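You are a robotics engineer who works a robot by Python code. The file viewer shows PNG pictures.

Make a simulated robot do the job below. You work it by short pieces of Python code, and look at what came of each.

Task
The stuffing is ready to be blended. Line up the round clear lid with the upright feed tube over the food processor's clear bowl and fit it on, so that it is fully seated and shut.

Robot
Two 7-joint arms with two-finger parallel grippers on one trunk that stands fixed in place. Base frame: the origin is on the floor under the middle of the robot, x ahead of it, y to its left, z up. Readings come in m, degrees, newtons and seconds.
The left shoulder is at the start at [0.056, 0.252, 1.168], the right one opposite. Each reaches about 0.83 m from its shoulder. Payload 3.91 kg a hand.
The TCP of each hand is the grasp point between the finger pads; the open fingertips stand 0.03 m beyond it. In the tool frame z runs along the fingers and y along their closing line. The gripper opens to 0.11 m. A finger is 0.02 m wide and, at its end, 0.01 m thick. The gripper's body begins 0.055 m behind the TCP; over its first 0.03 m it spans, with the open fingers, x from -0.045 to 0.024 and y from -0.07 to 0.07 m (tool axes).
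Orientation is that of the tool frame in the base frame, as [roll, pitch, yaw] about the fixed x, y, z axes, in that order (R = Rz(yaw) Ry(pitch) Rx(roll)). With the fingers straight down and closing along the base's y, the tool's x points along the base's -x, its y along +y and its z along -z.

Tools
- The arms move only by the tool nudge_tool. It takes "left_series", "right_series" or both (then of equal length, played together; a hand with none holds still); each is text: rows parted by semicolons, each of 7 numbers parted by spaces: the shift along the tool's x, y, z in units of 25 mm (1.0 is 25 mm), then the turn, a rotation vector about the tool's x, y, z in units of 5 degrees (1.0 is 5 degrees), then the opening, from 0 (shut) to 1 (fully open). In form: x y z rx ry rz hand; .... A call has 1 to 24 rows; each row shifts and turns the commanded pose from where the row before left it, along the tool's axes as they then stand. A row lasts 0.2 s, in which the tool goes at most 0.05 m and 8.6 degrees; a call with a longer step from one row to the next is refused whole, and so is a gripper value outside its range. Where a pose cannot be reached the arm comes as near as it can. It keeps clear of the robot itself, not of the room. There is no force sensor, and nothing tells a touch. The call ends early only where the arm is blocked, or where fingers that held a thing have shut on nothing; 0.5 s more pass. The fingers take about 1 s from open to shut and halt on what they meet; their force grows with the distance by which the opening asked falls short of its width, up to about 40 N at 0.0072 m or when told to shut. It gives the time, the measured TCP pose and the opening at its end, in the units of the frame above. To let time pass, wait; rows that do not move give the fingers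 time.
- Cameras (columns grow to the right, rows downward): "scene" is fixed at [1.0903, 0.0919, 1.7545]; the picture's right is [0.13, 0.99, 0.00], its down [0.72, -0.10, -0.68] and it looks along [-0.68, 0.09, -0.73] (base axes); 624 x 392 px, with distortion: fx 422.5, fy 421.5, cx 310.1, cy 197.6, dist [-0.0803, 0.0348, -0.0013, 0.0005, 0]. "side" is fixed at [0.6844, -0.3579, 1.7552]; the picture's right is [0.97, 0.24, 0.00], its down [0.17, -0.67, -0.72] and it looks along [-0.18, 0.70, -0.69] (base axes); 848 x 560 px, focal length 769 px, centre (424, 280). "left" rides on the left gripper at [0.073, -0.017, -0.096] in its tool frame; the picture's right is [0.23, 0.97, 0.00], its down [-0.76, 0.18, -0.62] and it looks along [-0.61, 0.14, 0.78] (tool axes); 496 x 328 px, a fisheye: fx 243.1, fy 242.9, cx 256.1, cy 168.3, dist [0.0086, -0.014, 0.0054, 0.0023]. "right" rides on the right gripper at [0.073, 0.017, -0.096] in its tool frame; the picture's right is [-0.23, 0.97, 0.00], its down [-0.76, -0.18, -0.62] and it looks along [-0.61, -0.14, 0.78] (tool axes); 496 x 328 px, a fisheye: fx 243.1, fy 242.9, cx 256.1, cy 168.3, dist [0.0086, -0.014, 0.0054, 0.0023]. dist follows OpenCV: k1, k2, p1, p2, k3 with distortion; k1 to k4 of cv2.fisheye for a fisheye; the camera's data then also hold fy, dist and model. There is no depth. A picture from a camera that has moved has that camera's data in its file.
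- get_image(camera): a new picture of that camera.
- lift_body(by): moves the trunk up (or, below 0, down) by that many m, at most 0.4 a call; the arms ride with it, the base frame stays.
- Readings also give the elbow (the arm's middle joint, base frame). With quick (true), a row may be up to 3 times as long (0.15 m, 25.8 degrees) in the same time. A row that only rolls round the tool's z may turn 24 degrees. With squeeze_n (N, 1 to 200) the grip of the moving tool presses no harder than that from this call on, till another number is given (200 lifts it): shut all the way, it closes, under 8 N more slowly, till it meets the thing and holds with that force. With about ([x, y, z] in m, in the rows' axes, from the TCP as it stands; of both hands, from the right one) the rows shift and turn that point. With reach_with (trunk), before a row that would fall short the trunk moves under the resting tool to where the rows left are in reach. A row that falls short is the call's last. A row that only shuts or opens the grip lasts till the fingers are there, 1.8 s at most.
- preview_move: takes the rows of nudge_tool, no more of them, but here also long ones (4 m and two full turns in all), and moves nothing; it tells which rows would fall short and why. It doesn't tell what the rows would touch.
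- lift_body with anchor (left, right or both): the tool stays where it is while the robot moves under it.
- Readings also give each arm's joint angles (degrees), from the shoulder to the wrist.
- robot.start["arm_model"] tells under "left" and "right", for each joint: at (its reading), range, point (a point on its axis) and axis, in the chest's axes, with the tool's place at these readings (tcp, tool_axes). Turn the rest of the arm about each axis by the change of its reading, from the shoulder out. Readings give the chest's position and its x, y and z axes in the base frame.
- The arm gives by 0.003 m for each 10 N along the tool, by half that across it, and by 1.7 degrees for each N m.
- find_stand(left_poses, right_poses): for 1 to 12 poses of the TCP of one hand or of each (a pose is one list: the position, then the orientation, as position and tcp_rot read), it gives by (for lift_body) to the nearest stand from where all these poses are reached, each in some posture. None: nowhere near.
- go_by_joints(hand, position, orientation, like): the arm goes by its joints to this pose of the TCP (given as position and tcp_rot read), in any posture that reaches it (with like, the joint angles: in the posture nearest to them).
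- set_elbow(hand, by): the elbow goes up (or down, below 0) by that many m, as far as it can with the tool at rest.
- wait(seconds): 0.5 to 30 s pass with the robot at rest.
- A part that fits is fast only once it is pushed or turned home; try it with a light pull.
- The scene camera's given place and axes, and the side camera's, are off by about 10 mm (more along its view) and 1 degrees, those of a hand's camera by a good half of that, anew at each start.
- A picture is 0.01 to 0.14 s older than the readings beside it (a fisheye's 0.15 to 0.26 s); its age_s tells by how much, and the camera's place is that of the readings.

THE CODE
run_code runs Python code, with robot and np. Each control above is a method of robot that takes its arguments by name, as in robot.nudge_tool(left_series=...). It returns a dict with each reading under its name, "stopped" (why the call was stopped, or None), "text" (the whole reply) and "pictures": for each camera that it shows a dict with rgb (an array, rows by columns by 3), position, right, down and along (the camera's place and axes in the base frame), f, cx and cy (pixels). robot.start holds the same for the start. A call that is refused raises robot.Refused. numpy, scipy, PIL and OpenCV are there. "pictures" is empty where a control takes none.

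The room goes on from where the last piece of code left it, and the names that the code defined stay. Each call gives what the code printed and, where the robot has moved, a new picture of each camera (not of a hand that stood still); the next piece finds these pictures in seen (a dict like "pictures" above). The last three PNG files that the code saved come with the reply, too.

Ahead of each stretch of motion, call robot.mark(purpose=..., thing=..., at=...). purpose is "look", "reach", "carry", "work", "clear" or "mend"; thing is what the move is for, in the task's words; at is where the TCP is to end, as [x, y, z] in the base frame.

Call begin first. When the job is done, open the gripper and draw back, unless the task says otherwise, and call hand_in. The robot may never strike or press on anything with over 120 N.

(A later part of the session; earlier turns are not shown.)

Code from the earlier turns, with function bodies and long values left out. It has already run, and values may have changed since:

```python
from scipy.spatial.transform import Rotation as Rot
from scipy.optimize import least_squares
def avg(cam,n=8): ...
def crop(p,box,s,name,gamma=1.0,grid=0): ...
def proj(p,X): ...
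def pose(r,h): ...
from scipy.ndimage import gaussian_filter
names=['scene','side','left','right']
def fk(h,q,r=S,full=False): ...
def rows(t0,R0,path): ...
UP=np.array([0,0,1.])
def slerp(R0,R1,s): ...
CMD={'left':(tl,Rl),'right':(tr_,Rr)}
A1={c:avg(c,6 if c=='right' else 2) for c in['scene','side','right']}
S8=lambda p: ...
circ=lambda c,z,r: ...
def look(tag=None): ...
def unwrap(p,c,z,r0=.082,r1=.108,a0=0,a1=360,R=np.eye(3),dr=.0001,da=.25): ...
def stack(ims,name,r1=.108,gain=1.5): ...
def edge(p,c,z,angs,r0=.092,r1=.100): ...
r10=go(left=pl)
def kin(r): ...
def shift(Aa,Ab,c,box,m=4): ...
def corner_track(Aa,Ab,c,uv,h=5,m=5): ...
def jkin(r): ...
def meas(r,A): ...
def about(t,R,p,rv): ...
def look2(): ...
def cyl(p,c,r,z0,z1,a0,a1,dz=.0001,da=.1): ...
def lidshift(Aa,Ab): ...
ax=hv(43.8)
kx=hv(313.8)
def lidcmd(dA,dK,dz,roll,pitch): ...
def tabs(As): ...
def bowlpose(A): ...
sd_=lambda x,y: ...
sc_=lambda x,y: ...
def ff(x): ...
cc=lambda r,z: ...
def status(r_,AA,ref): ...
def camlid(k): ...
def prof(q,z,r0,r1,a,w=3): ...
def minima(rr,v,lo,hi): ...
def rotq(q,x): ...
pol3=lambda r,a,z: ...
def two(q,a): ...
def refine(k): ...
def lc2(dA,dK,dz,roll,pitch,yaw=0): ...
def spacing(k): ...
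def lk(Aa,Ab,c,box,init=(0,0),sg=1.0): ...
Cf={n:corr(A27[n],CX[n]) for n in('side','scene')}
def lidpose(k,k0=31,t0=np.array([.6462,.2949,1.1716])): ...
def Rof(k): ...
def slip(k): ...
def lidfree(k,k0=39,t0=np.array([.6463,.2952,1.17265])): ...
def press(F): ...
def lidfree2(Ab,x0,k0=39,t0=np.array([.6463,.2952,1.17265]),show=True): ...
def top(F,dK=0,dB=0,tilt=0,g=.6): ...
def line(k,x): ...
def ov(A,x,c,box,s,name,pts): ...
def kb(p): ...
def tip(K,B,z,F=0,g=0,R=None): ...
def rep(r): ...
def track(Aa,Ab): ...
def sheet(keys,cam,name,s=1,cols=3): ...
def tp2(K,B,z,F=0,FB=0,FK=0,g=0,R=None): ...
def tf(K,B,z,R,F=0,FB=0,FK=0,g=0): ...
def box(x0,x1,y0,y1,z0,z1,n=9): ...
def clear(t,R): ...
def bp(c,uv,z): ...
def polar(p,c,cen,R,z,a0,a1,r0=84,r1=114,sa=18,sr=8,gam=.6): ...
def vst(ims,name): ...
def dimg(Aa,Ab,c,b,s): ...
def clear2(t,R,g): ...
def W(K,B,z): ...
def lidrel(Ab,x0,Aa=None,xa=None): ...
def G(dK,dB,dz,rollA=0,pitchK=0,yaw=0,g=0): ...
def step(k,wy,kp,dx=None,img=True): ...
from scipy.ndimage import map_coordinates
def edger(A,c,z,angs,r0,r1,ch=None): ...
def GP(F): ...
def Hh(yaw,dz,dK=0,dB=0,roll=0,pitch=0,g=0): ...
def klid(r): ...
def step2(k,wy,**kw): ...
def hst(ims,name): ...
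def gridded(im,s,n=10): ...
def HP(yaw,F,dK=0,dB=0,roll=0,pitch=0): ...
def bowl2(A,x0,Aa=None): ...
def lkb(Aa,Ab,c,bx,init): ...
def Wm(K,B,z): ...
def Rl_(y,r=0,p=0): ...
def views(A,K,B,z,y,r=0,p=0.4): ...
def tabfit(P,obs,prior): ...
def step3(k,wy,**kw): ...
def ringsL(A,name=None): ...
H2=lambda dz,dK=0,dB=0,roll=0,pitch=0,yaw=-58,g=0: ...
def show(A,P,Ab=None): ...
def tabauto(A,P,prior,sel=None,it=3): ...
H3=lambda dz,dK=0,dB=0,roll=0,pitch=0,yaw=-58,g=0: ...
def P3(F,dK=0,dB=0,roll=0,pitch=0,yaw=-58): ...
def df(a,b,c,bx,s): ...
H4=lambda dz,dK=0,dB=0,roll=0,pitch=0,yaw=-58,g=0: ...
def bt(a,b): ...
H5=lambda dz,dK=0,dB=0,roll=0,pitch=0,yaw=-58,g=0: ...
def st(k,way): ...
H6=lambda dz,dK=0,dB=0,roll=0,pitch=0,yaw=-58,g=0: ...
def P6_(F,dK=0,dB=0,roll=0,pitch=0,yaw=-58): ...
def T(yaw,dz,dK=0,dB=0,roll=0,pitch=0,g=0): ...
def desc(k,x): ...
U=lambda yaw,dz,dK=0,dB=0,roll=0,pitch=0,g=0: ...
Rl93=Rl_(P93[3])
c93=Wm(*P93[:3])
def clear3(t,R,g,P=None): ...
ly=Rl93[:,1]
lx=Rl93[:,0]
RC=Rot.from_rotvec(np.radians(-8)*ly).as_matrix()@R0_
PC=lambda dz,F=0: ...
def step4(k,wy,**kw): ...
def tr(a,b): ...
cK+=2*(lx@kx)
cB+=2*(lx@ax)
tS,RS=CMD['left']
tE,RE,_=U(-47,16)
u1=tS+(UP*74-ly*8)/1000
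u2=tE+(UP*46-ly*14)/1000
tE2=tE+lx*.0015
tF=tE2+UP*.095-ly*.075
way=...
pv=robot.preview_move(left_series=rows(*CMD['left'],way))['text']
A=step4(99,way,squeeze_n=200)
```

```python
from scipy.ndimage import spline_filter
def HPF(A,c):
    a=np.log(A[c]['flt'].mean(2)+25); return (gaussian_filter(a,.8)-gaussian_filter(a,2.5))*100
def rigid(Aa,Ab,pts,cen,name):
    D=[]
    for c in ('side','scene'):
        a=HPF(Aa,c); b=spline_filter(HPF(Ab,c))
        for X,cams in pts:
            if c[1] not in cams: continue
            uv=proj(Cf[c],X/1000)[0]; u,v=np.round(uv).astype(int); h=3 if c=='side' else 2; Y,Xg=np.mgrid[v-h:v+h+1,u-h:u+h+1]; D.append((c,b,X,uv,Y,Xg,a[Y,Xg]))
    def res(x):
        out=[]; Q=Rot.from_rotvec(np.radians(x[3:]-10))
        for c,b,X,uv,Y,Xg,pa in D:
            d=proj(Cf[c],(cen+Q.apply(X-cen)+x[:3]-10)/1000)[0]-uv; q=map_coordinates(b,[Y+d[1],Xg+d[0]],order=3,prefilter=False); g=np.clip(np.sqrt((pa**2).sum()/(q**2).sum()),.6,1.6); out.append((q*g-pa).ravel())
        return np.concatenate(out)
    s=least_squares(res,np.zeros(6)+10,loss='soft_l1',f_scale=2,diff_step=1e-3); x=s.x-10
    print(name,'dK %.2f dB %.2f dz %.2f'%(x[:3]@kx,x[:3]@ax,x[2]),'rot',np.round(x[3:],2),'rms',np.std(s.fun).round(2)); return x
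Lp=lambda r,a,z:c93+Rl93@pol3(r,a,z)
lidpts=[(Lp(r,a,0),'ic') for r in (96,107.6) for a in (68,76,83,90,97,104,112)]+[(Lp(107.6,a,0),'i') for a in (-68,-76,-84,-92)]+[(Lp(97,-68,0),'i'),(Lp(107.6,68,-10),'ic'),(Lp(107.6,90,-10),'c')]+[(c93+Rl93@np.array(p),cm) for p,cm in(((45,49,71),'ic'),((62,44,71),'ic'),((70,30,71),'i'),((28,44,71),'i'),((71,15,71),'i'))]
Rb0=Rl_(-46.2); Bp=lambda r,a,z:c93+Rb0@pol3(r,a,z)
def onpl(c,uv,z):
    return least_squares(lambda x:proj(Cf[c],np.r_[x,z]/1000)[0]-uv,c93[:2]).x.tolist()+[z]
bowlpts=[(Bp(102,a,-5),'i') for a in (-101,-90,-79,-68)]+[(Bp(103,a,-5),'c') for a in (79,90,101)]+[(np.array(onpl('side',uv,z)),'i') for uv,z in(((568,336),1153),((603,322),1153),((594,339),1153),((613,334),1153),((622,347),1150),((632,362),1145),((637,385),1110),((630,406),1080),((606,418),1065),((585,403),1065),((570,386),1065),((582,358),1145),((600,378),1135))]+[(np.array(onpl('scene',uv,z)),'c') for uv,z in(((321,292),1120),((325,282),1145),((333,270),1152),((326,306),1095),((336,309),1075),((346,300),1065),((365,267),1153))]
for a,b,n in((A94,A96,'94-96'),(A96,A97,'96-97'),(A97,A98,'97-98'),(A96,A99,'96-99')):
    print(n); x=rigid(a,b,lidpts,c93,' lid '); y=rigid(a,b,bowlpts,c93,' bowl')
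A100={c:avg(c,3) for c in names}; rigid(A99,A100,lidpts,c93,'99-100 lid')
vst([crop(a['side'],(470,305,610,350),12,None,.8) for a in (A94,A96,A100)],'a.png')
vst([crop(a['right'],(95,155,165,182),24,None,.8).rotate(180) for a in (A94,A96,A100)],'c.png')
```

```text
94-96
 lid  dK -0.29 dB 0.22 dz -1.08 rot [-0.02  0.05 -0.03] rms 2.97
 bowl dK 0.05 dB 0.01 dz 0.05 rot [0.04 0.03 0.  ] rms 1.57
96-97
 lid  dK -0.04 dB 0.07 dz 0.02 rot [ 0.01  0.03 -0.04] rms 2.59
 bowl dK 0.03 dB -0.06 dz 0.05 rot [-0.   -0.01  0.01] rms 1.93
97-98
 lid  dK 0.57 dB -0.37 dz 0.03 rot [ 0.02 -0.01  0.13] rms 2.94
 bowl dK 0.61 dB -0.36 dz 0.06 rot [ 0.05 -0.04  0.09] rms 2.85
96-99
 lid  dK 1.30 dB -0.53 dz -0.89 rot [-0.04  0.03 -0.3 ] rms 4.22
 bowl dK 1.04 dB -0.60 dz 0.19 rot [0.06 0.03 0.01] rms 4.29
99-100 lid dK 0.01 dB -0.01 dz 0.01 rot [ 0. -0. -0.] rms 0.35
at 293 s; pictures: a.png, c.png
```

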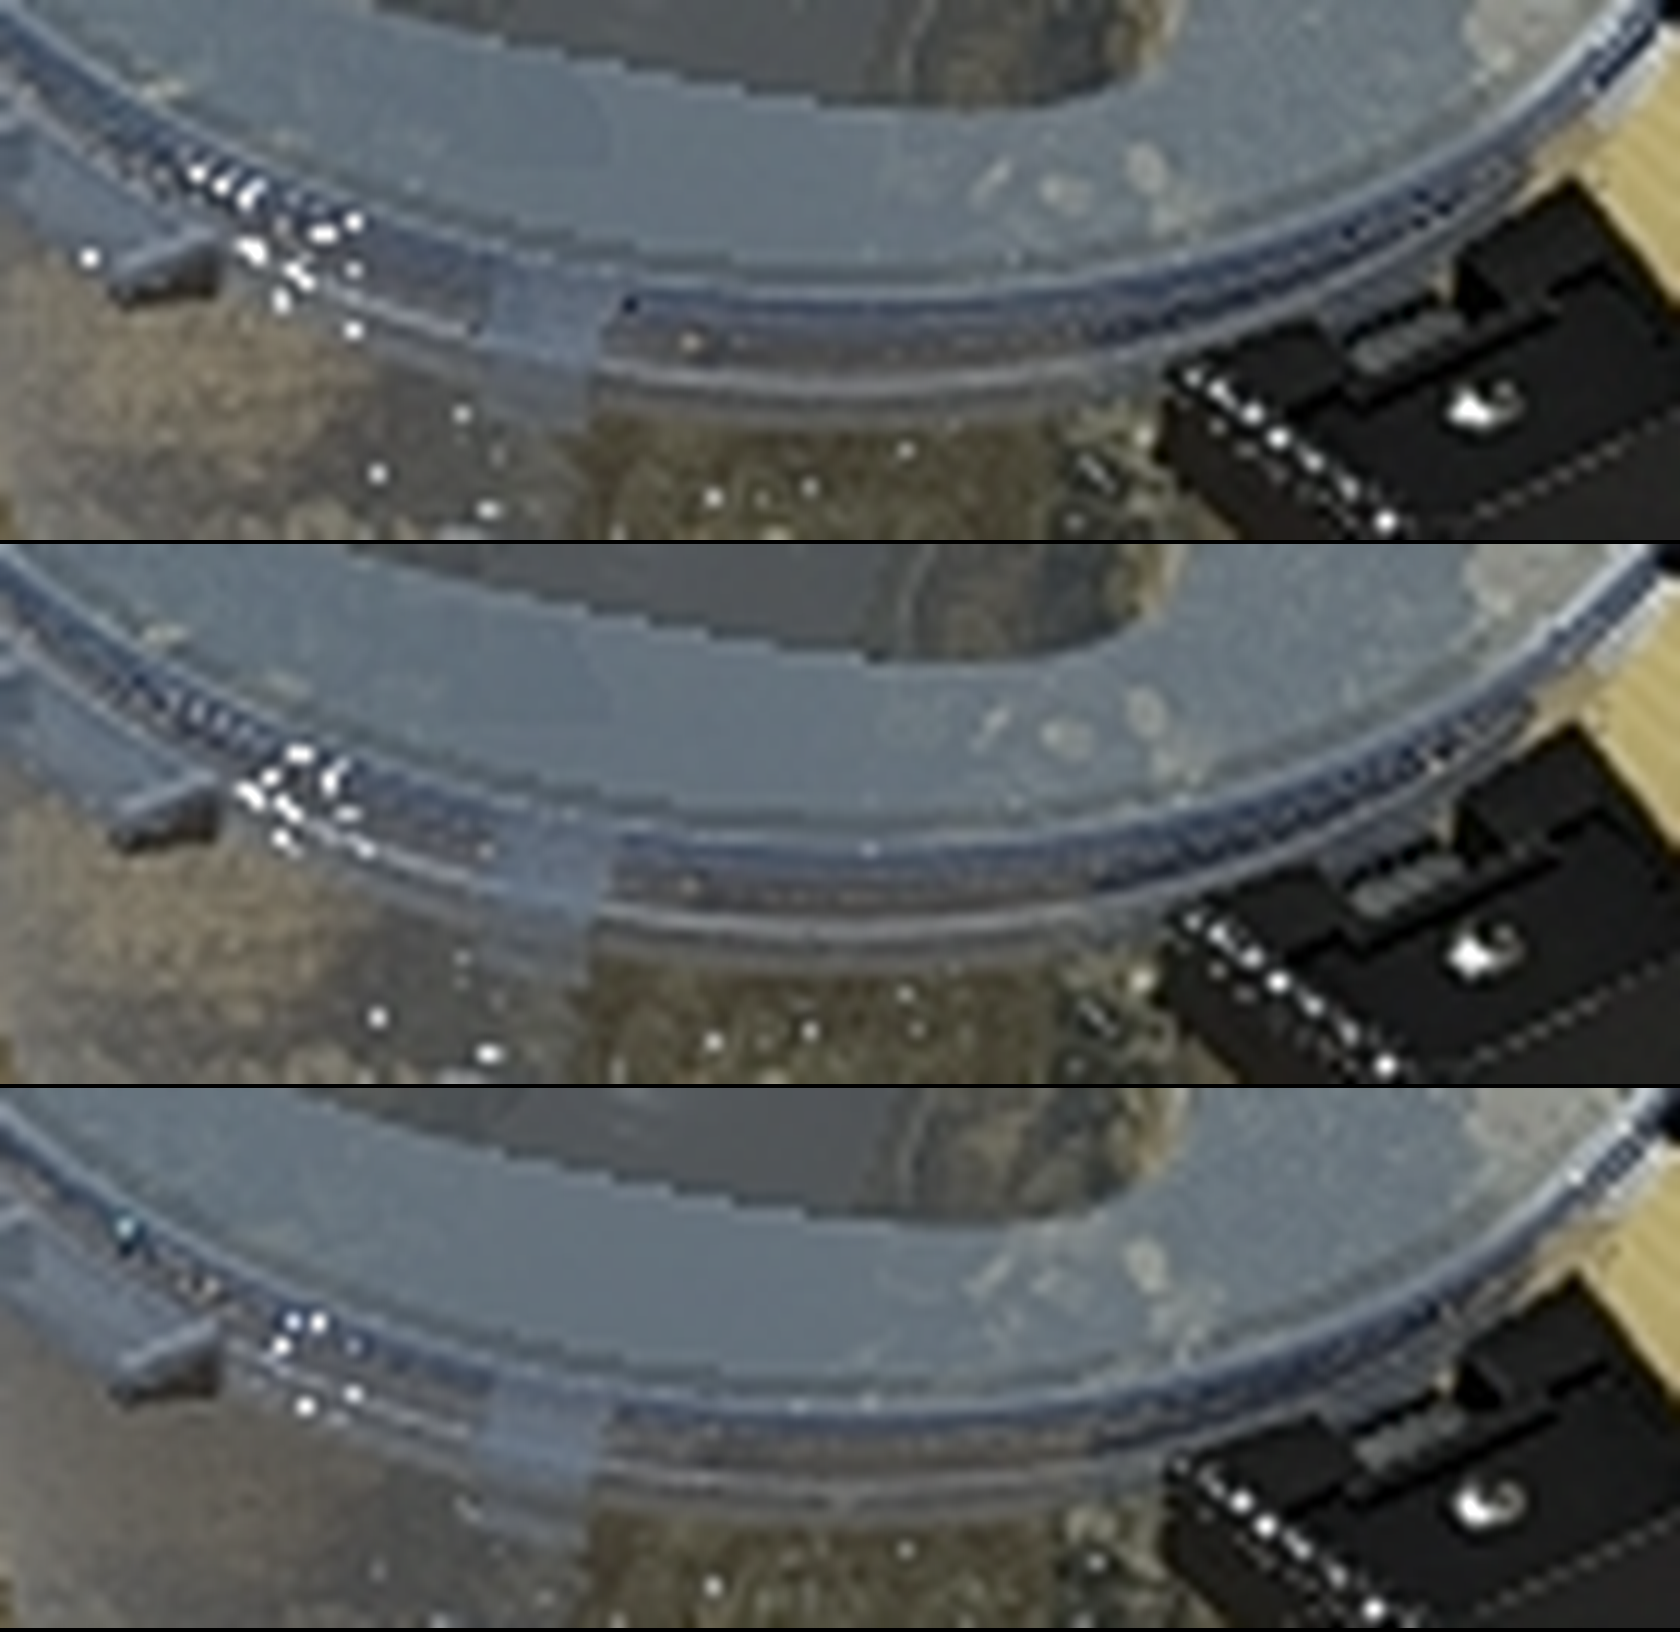

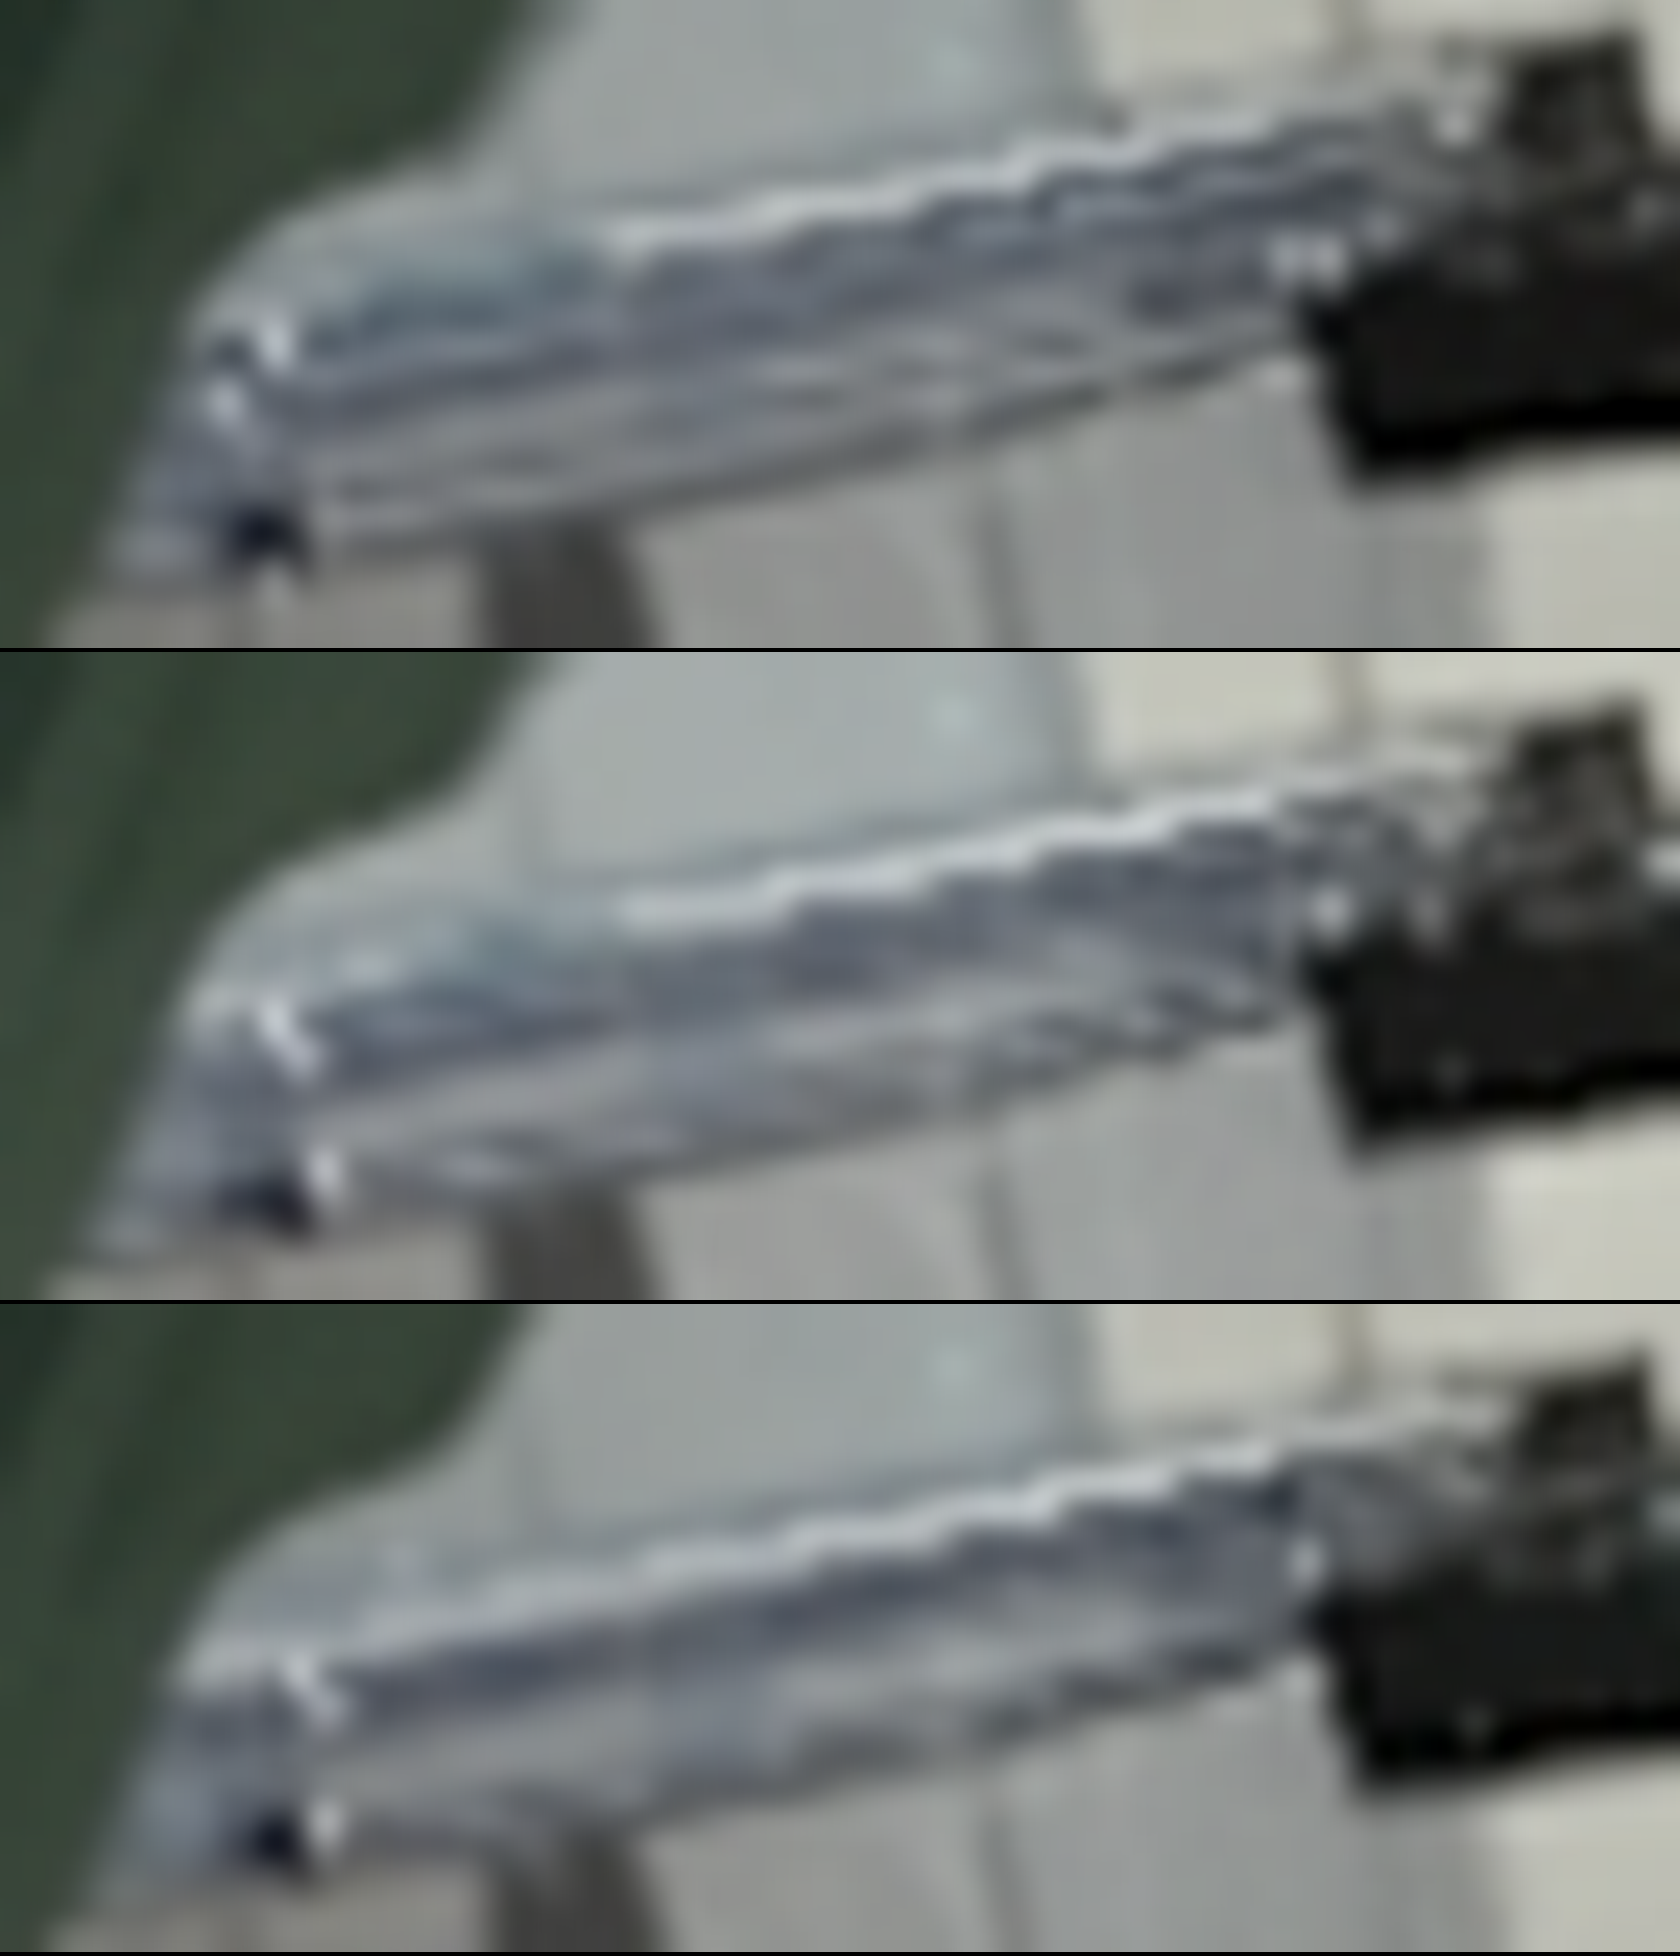

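```python
tG2=tE2-UP*.006
robot.mark(purpose='mend',thing='round clear lid',at=[float(v) for v in tG2])
way=[(tF+(tG2-tF)*s,RE,g) for s,g in((.05,.8),(.18,.75),(.38,.7),(.6,.65),(.8,.62),(.93,.6),(.99,.58),(1,.56))]
A=step4(101,way); rigid(A100,A,lidpts,c93,'lid'); rigid(A100,A,bowlpts,c93,'bowl')
for k in (93,97,98,101): print(k,np.round(Rl93.T@(pose(globals()['r%d'%k],'left')[0]*1000-c93),1),np.round(Rl93.T@(fk('left',globals()['r%d'%k]['left_joint angles'],r10)[0]*1000-c93),1))
print('lid shift 98->now in lid frame',Rl93.T@(kx*.73-ax*.16))
hst([crop(a['left'],(100,10,400,240),3.1,None,.8) for a in (A98,A)],'b.png')
```

```text
time: 295.1 None tcp [  29.9  -43.6 1229.1] cmd [  30.1  -45.2 1228.2] rot err [ 0.03  0.01 -0.38] w 0.0609
lid dK -0.02 dB 0.03 dz -0.02 rot [ 0.    0.   -0.01] rms 0.76
bowl dK 0.02 dB 0.03 dz 0.03 rot [ 0.01 -0.03 -0.04] rms 0.82
93 [48.3 -7.1 51.8] [49.8 -6.5 51.5]
97 [46.9 -7.  67. ] [48.8 -6.  66.5]
98 [49.3 -6.6 68.7] [50.2 -6.4 68.9]
101 [48.6 -7.1 62.6] [49.9 -5.6 61.3]
lid shift 98->now in lid frame [0.6211 0.4156 0.    ]
at 295 s; pictures: scene, left, side, b.png
```

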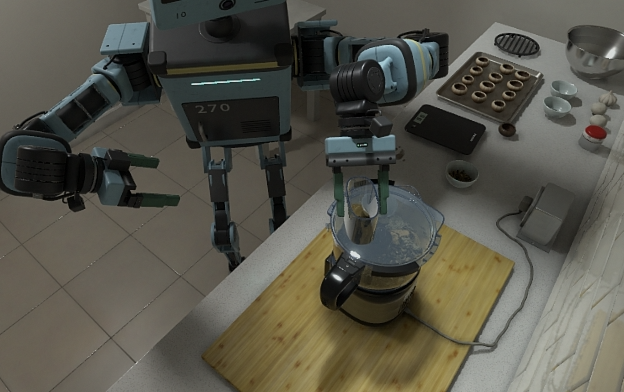

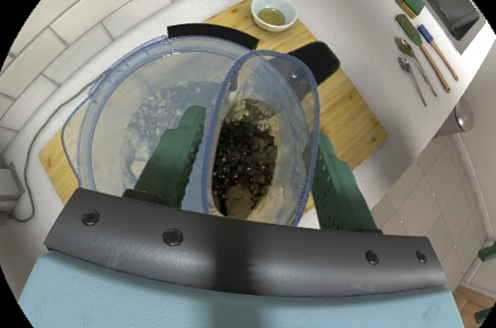

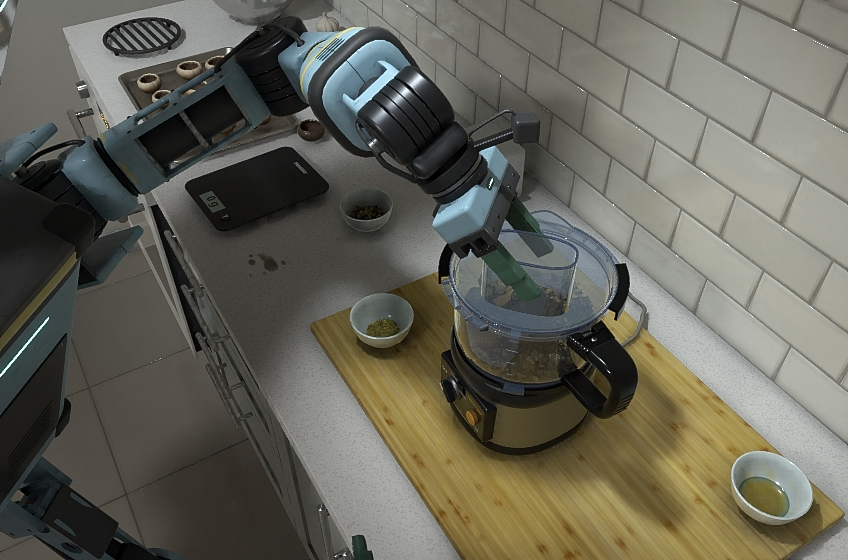

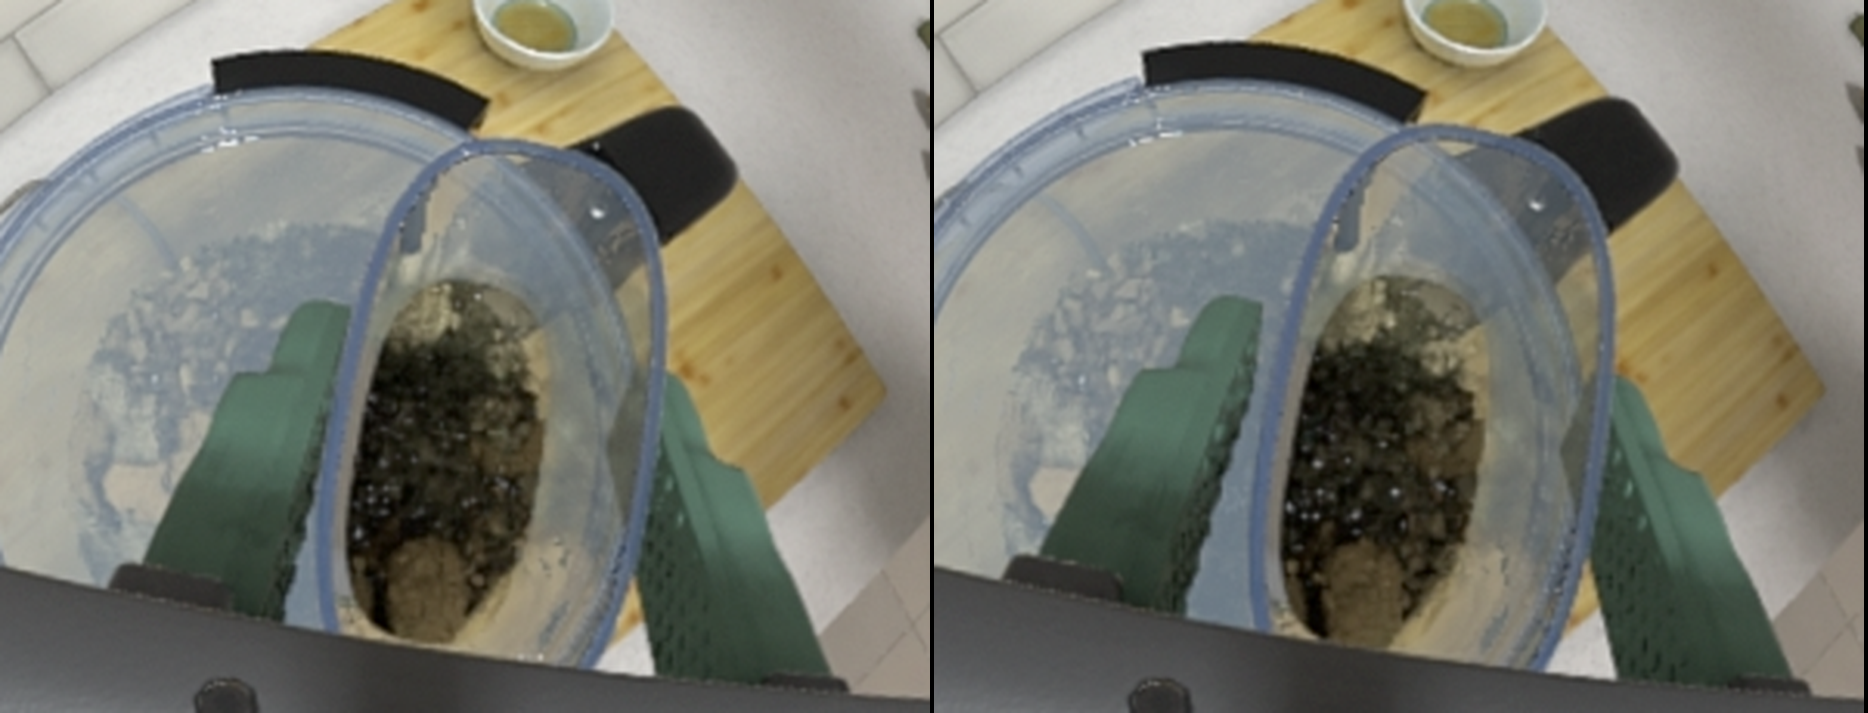

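```python
tG3=tG2+lx*.0005
robot.mark(purpose='work',thing='round clear lid',at=[float(v) for v in tG3])
A=step4(102,[(tG3,RE,.52),(tG3,RE,0),(tG3,RE,0)],squeeze_n=8); rigid(A101,A,lidpts,c93,'lid'); rigid(A101,A,bowlpts,c93,'bowl'); print(r102['left_elbow'])
```

```text
time: 296.5 None tcp [  30.   -44.  1229.2] cmd [  30.4  -45.5 1228.2] rot err [ 0.03  0.01 -0.28] w 0.0516
lid dK 0.06 dB -0.06 dz 0.02 rot [ 0.02 -0.   -0.01] rms 1.56
bowl dK 0.06 dB -0.02 dz 0.03 rot [ 0.04 -0.01 -0.02] rms 2.02
[0.2969, 0.4503, 1.2887]
at 298 s; pictures: scene, left, side
```

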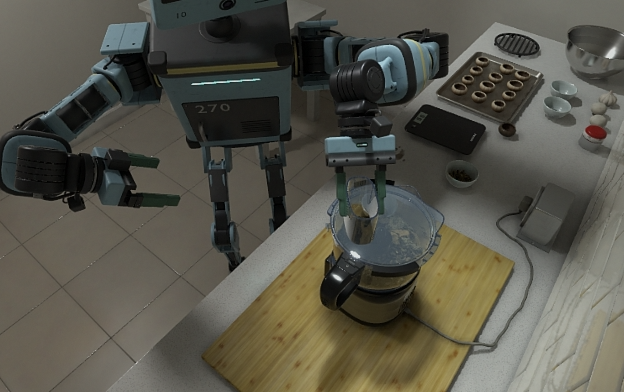

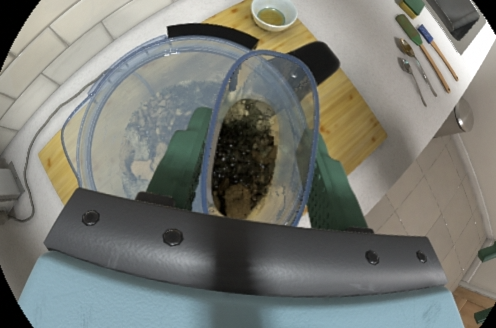

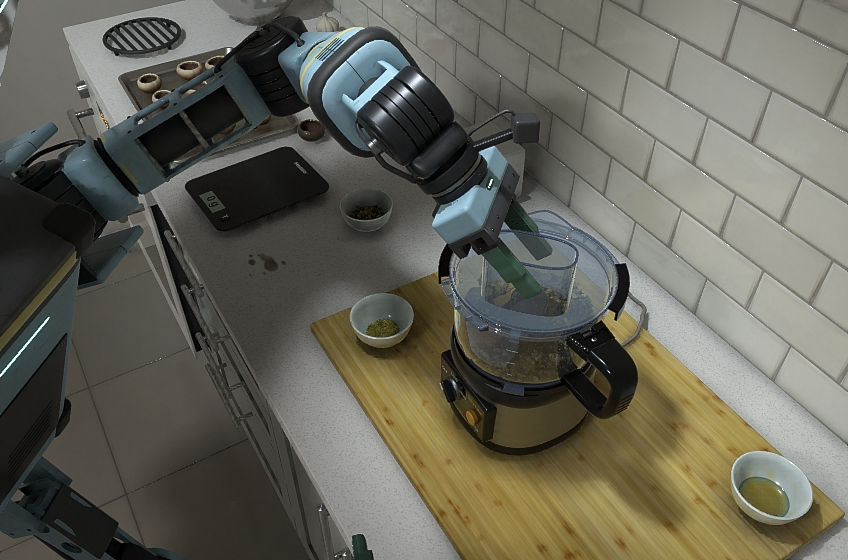

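```python
V=lambda dz,g=0:(tG3+UP*dz/1000,RE,g)
robot.mark(purpose='work',thing='round clear lid',at=[float(v) for v in V(4)[0]])
A=step4(103,[V(1),V(2),V(3),V(4),V(4)]); rigid(A102,A,lidpts,c93,'lid'); rigid(A102,A,bowlpts,c93,'bowl')
print('hand px',lkb(A102,A,'side',(436,200,500,250),(0,0)),lkb(A102,A,'scene',(326,148,404,168),(0,0)))
hst([df(A102,A,'side',(425,170,640,445),3),df(A102,A,'left',(140,0,355,275),3),df(A102,A,'scene',(300,130,461,336),4)],'b.png')
```

```text
time: 300.1 None tcp [  30.5  -44.6 1233.3] cmd [  30.4  -45.5 1232.2] rot err [ 0.11 -0.09 -0.21] w 0.0516
lid dK 0.16 dB -0.40 dz 4.96 rot [ 0.1  -0.19  0.07] rms 5.09
bowl dK 0.09 dB -0.02 dz -0.01 rot [ 0.01 -0.03 -0.01] rms 1.93
hand px [-0.2815 -3.625 ] [-0.1035 -2.304 ]
at 300 s; pictures: scene, left, side, b.png
```

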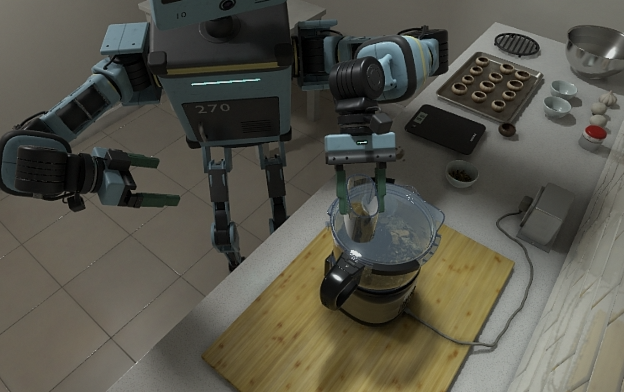

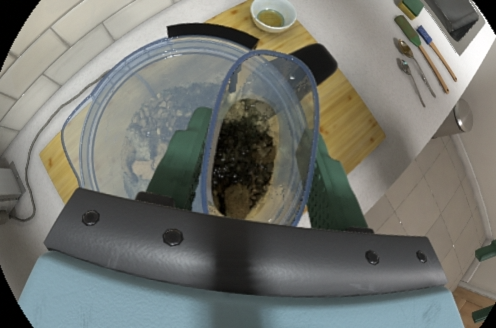

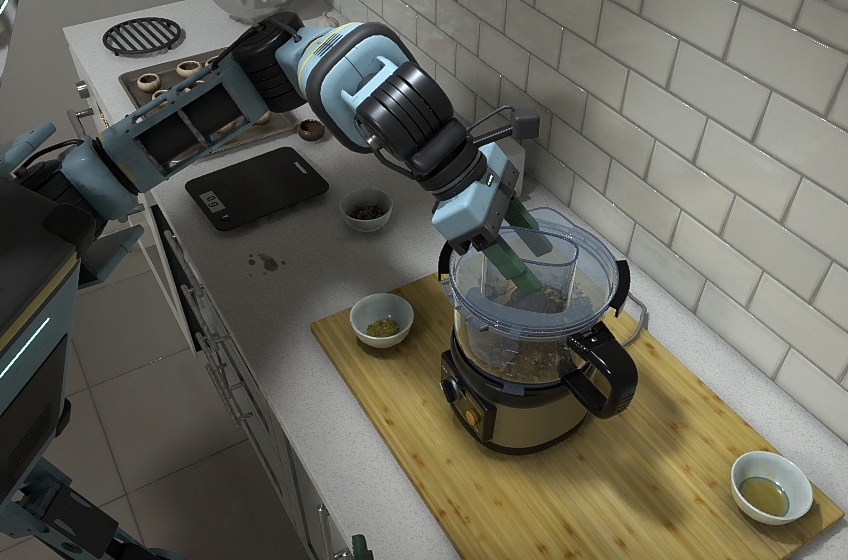

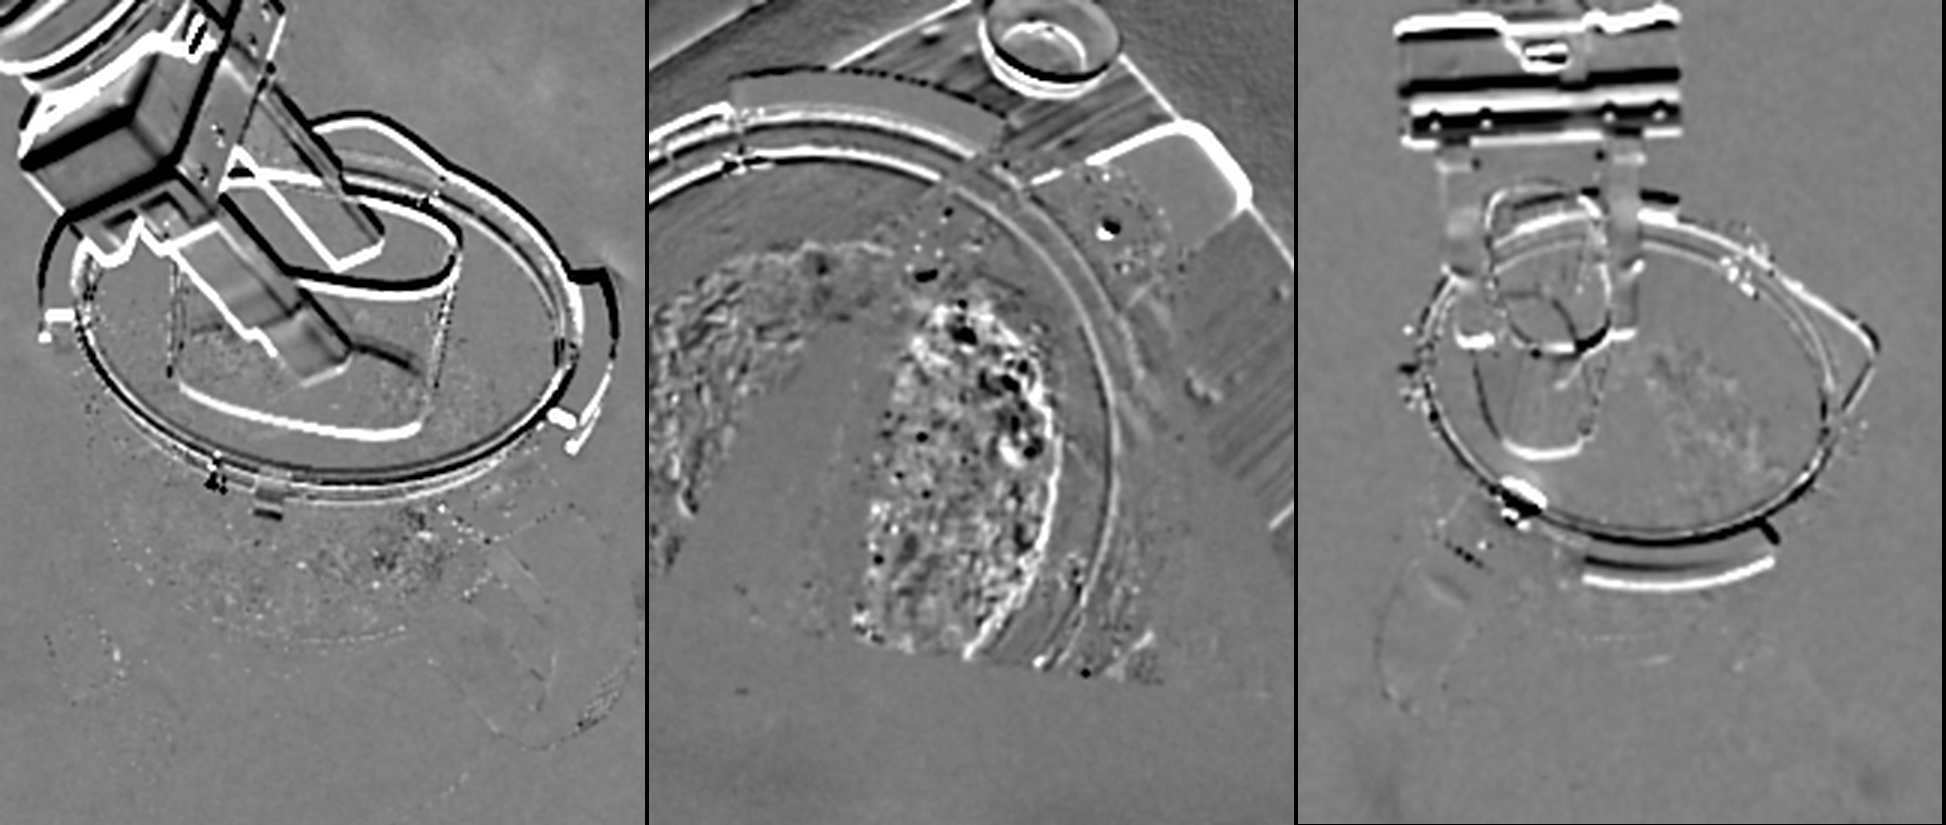

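```python
robot.mark(purpose='mend',thing='round clear lid',at=[float(v) for v in V(1.8)[0]])
A=step4(104,[V(5.5),V(7.5),V(8),V(6),V(3.5),V(2),V(1.8),V(1.8,.6)]); rigid(A102,A,lidpts,c93,'lid'); rigid(A102,A,bowlpts,c93,'bowl')
print('against the earlier unpressed rest'); rigid(A93,A,lidpts,c93,'lid'); rigid(A93,A,bowlpts,c93,'bowl')
```

```text
time: 302.1 None tcp [  31.3  -45.7 1229.9] cmd [  30.4  -45.5 1230. ] rot err [ 0.03 -0.19 -0.08] w 0.0657
lid dK -0.01 dB 0.03 dz 2.07 rot [0.04 0.02 0.12] rms 3.85
bowl dK 0.12 dB 0.00 dz -0.04 rot [-0.02 -0.02 -0.02] rms 2.36
against the earlier unpressed rest
lid dK 1.06 dB -0.38 dz -0.10 rot [-0.03  0.01 -0.17] rms 5.47
bowl dK 1.26 dB -0.42 dz 0.13 rot [ 0.14 -0.06 -0.14] rms 3.62
at 302 s; pictures: scene, left, side
```

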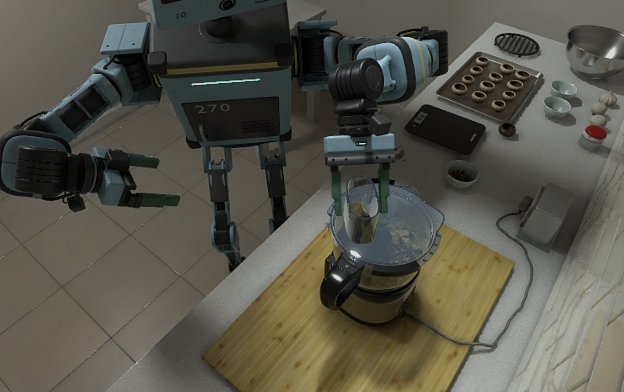

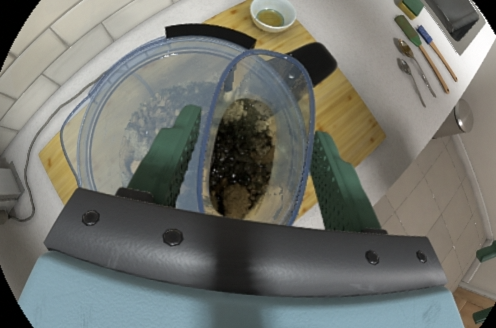

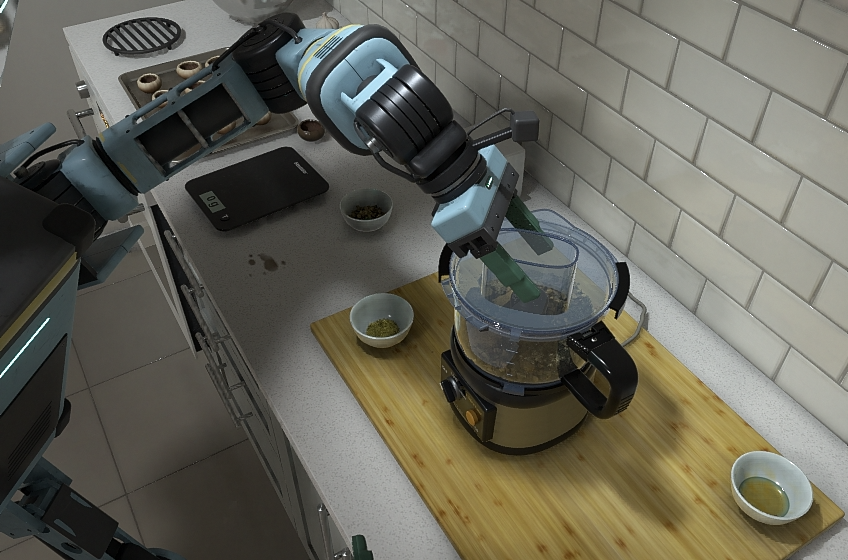

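```python
cK+=1.0; cB+=-.3
t0_,R0_=CMD['left']; up=t0_+(UP*49-ly*20)/1000; tC=PC(6)[0]; up2=tC+(UP*72-ly*10)/1000
way=[(t0_+(up-t0_)*s,R0_,.6) for s in (.12,.4,.72,.95)]
way+=[(up+(up2-up)*s+UP*.005*np.sin(np.pi*s),slerp(R0_,RC,s),g) for s,g in((.12,.45),(.4,.3),(.72,.15),(.95,0))]
way+=[(up2+(tC-up2)*s-lx*.006*np.sin(np.pi*s),RC,0) for s in (.03,.12,.35,.62,.85,1)]
robot.mark(purpose='reach',thing='round clear lid',at=[float(v) for v in tC])
A=step4(105,way,squeeze_n=200); x=rigid(A104,A,lidpts,c93,'lid')
assert np.abs(x[:3]).max()<.4 and r105['left_gripper_width']<.003
robot.mark(purpose='work',thing='round clear lid',at=[float(v) for v in PC(-2,50)[0]])
A=step4(106,[PC(2),PC(-1,8),PC(-2,22),PC(-2,38),PC(-2,50),PC(-2,50),PC(-2,50)]); rigid(A105,A,lidpts,c93,'lid'); rigid(A105,A,bowlpts,c93,'bowl')
```

```text
time: 305.4 None tcp [  -5.3  -14.2 1206.7] cmd [  -6.9  -13.7 1205.8] rot err [-0.07  0.11 -0.11] w 0.0
lid dK 0.05 dB -0.08 dz -0.04 rot [-0.01 -0.04  0.04] rms 3.31
time: 306.8 None tcp [  -4.7  -14.  1198.3] cmd [  -4.3  -11.8 1185.9] rot err [-0.11 -1.2  -0.04] w 0.0
lid dK -0.28 dB 0.23 dz -1.21 rot [-0.02 -0.   -0.03] rms 3.17
bowl dK 0.08 dB -0.14 dz 0.12 rot [0.03 0.04 0.06] rms 1.2
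at 307 s; pictures: scene, left, side
```

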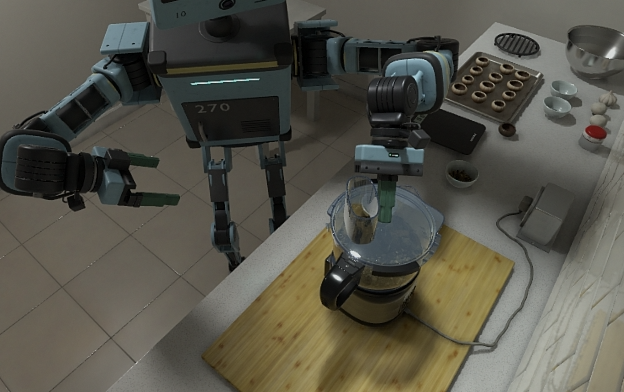

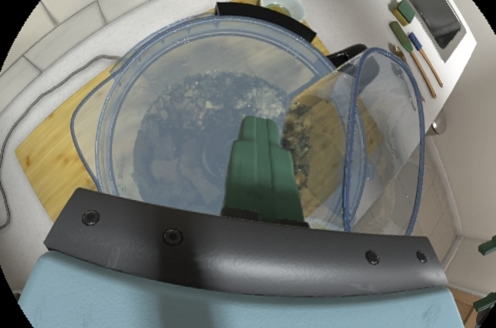

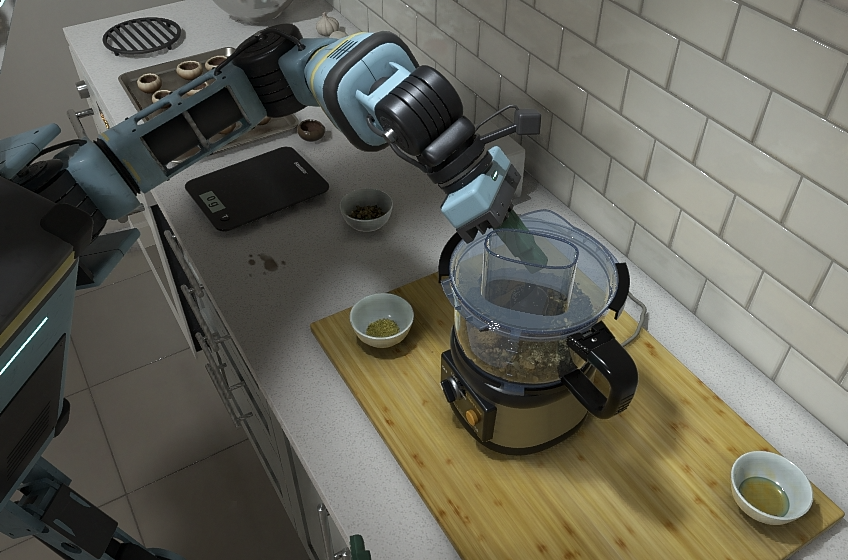

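```python
t8=PC(8)[0]; tF2=t8+UP*.135-ly*.07-lx*.012
way=[PC(-2,36),PC(-2,20),PC(-1,5),PC(3),PC(9)]+[(t8+(tF2-t8)*s-lx*.005*np.sin(np.pi*s)**.5,RC,g) for s,g in((.09,0),(.24,0),(.43,0),(.62,.15),(.79,.35),(.91,.55),(.98,.7),(.9999,.8))]
print([clear3(*w) for w in way[3:]])
pv=robot.preview_move(left_series=rows(*CMD['left'],way))['text']; print(pv); assert 'every row' in pv
robot.mark(purpose='clear',thing='round clear lid',at=[float(v) for v in tF2])
A=step4(107,way)
for n,a in(('pressed',A106),('held before',A96),('unpressed',A105),('loose',A100)):
    print(n); rigid(a,A,lidpts,c93,' lid '); rigid(a,A,bowlpts,c93,' bowl')
hst([crop(A1['side'],(425,190,640,465),3,None,.7),crop(A['side'],(425,190,640,465),3,None,.7),crop(A['scene'],(300,130,461,336),4,None,.7)],'b.png')
vst([crop(a['right'],(95,155,165,182),20,None,.8).rotate(180) for a in (A96,A,A100)],'c.png')
```

```text
[-0.8, -0.8, 3.0, 6.3, 13.6, 28.8, 52.7, 70.4, 81.4, 85.1]
every row is in reach
time: 310.3 None tcp [ -64.4  -54.1 1341.7] cmd [ -65.7  -53.5 1342.8] rot err [-0.05 -0.09 -0.01] w 0.0878
pressed
 lid  dK 0.08 dB -0.11 dz 0.17 rot [-0.02  0.05  0.02] rms 1.43
 bowl dK 0.02 dB -0.03 dz 0.07 rot [ 0.02 -0.   -0.  ] rms 1.31
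held before
 lid  dK 1.20 dB -0.56 dz 0.02 rot [-0.03  0.03 -0.11] rms 3.39
 bowl dK 1.28 dB -0.59 dz 0.18 rot [ 0.11 -0.08 -0.08] rms 3.7
unpressed
 lid  dK -0.20 dB 0.12 dz -1.04 rot [-0.05  0.05 -0.  ] rms 3.01
 bowl dK 0.08 dB -0.14 dz 0.14 rot [0.04 0.03 0.05] rms 1.57
loose
 lid  dK -0.08 dB -0.04 dz 0.88 rot [-0.03 -0.01  0.19] rms 3.98
 bowl dK 0.21 dB 0.09 dz -0.02 rot [ 0.03 -0.06 -0.11] rms 2.87
at 310 s; pictures: scene, left, side, b.png, c.png
```

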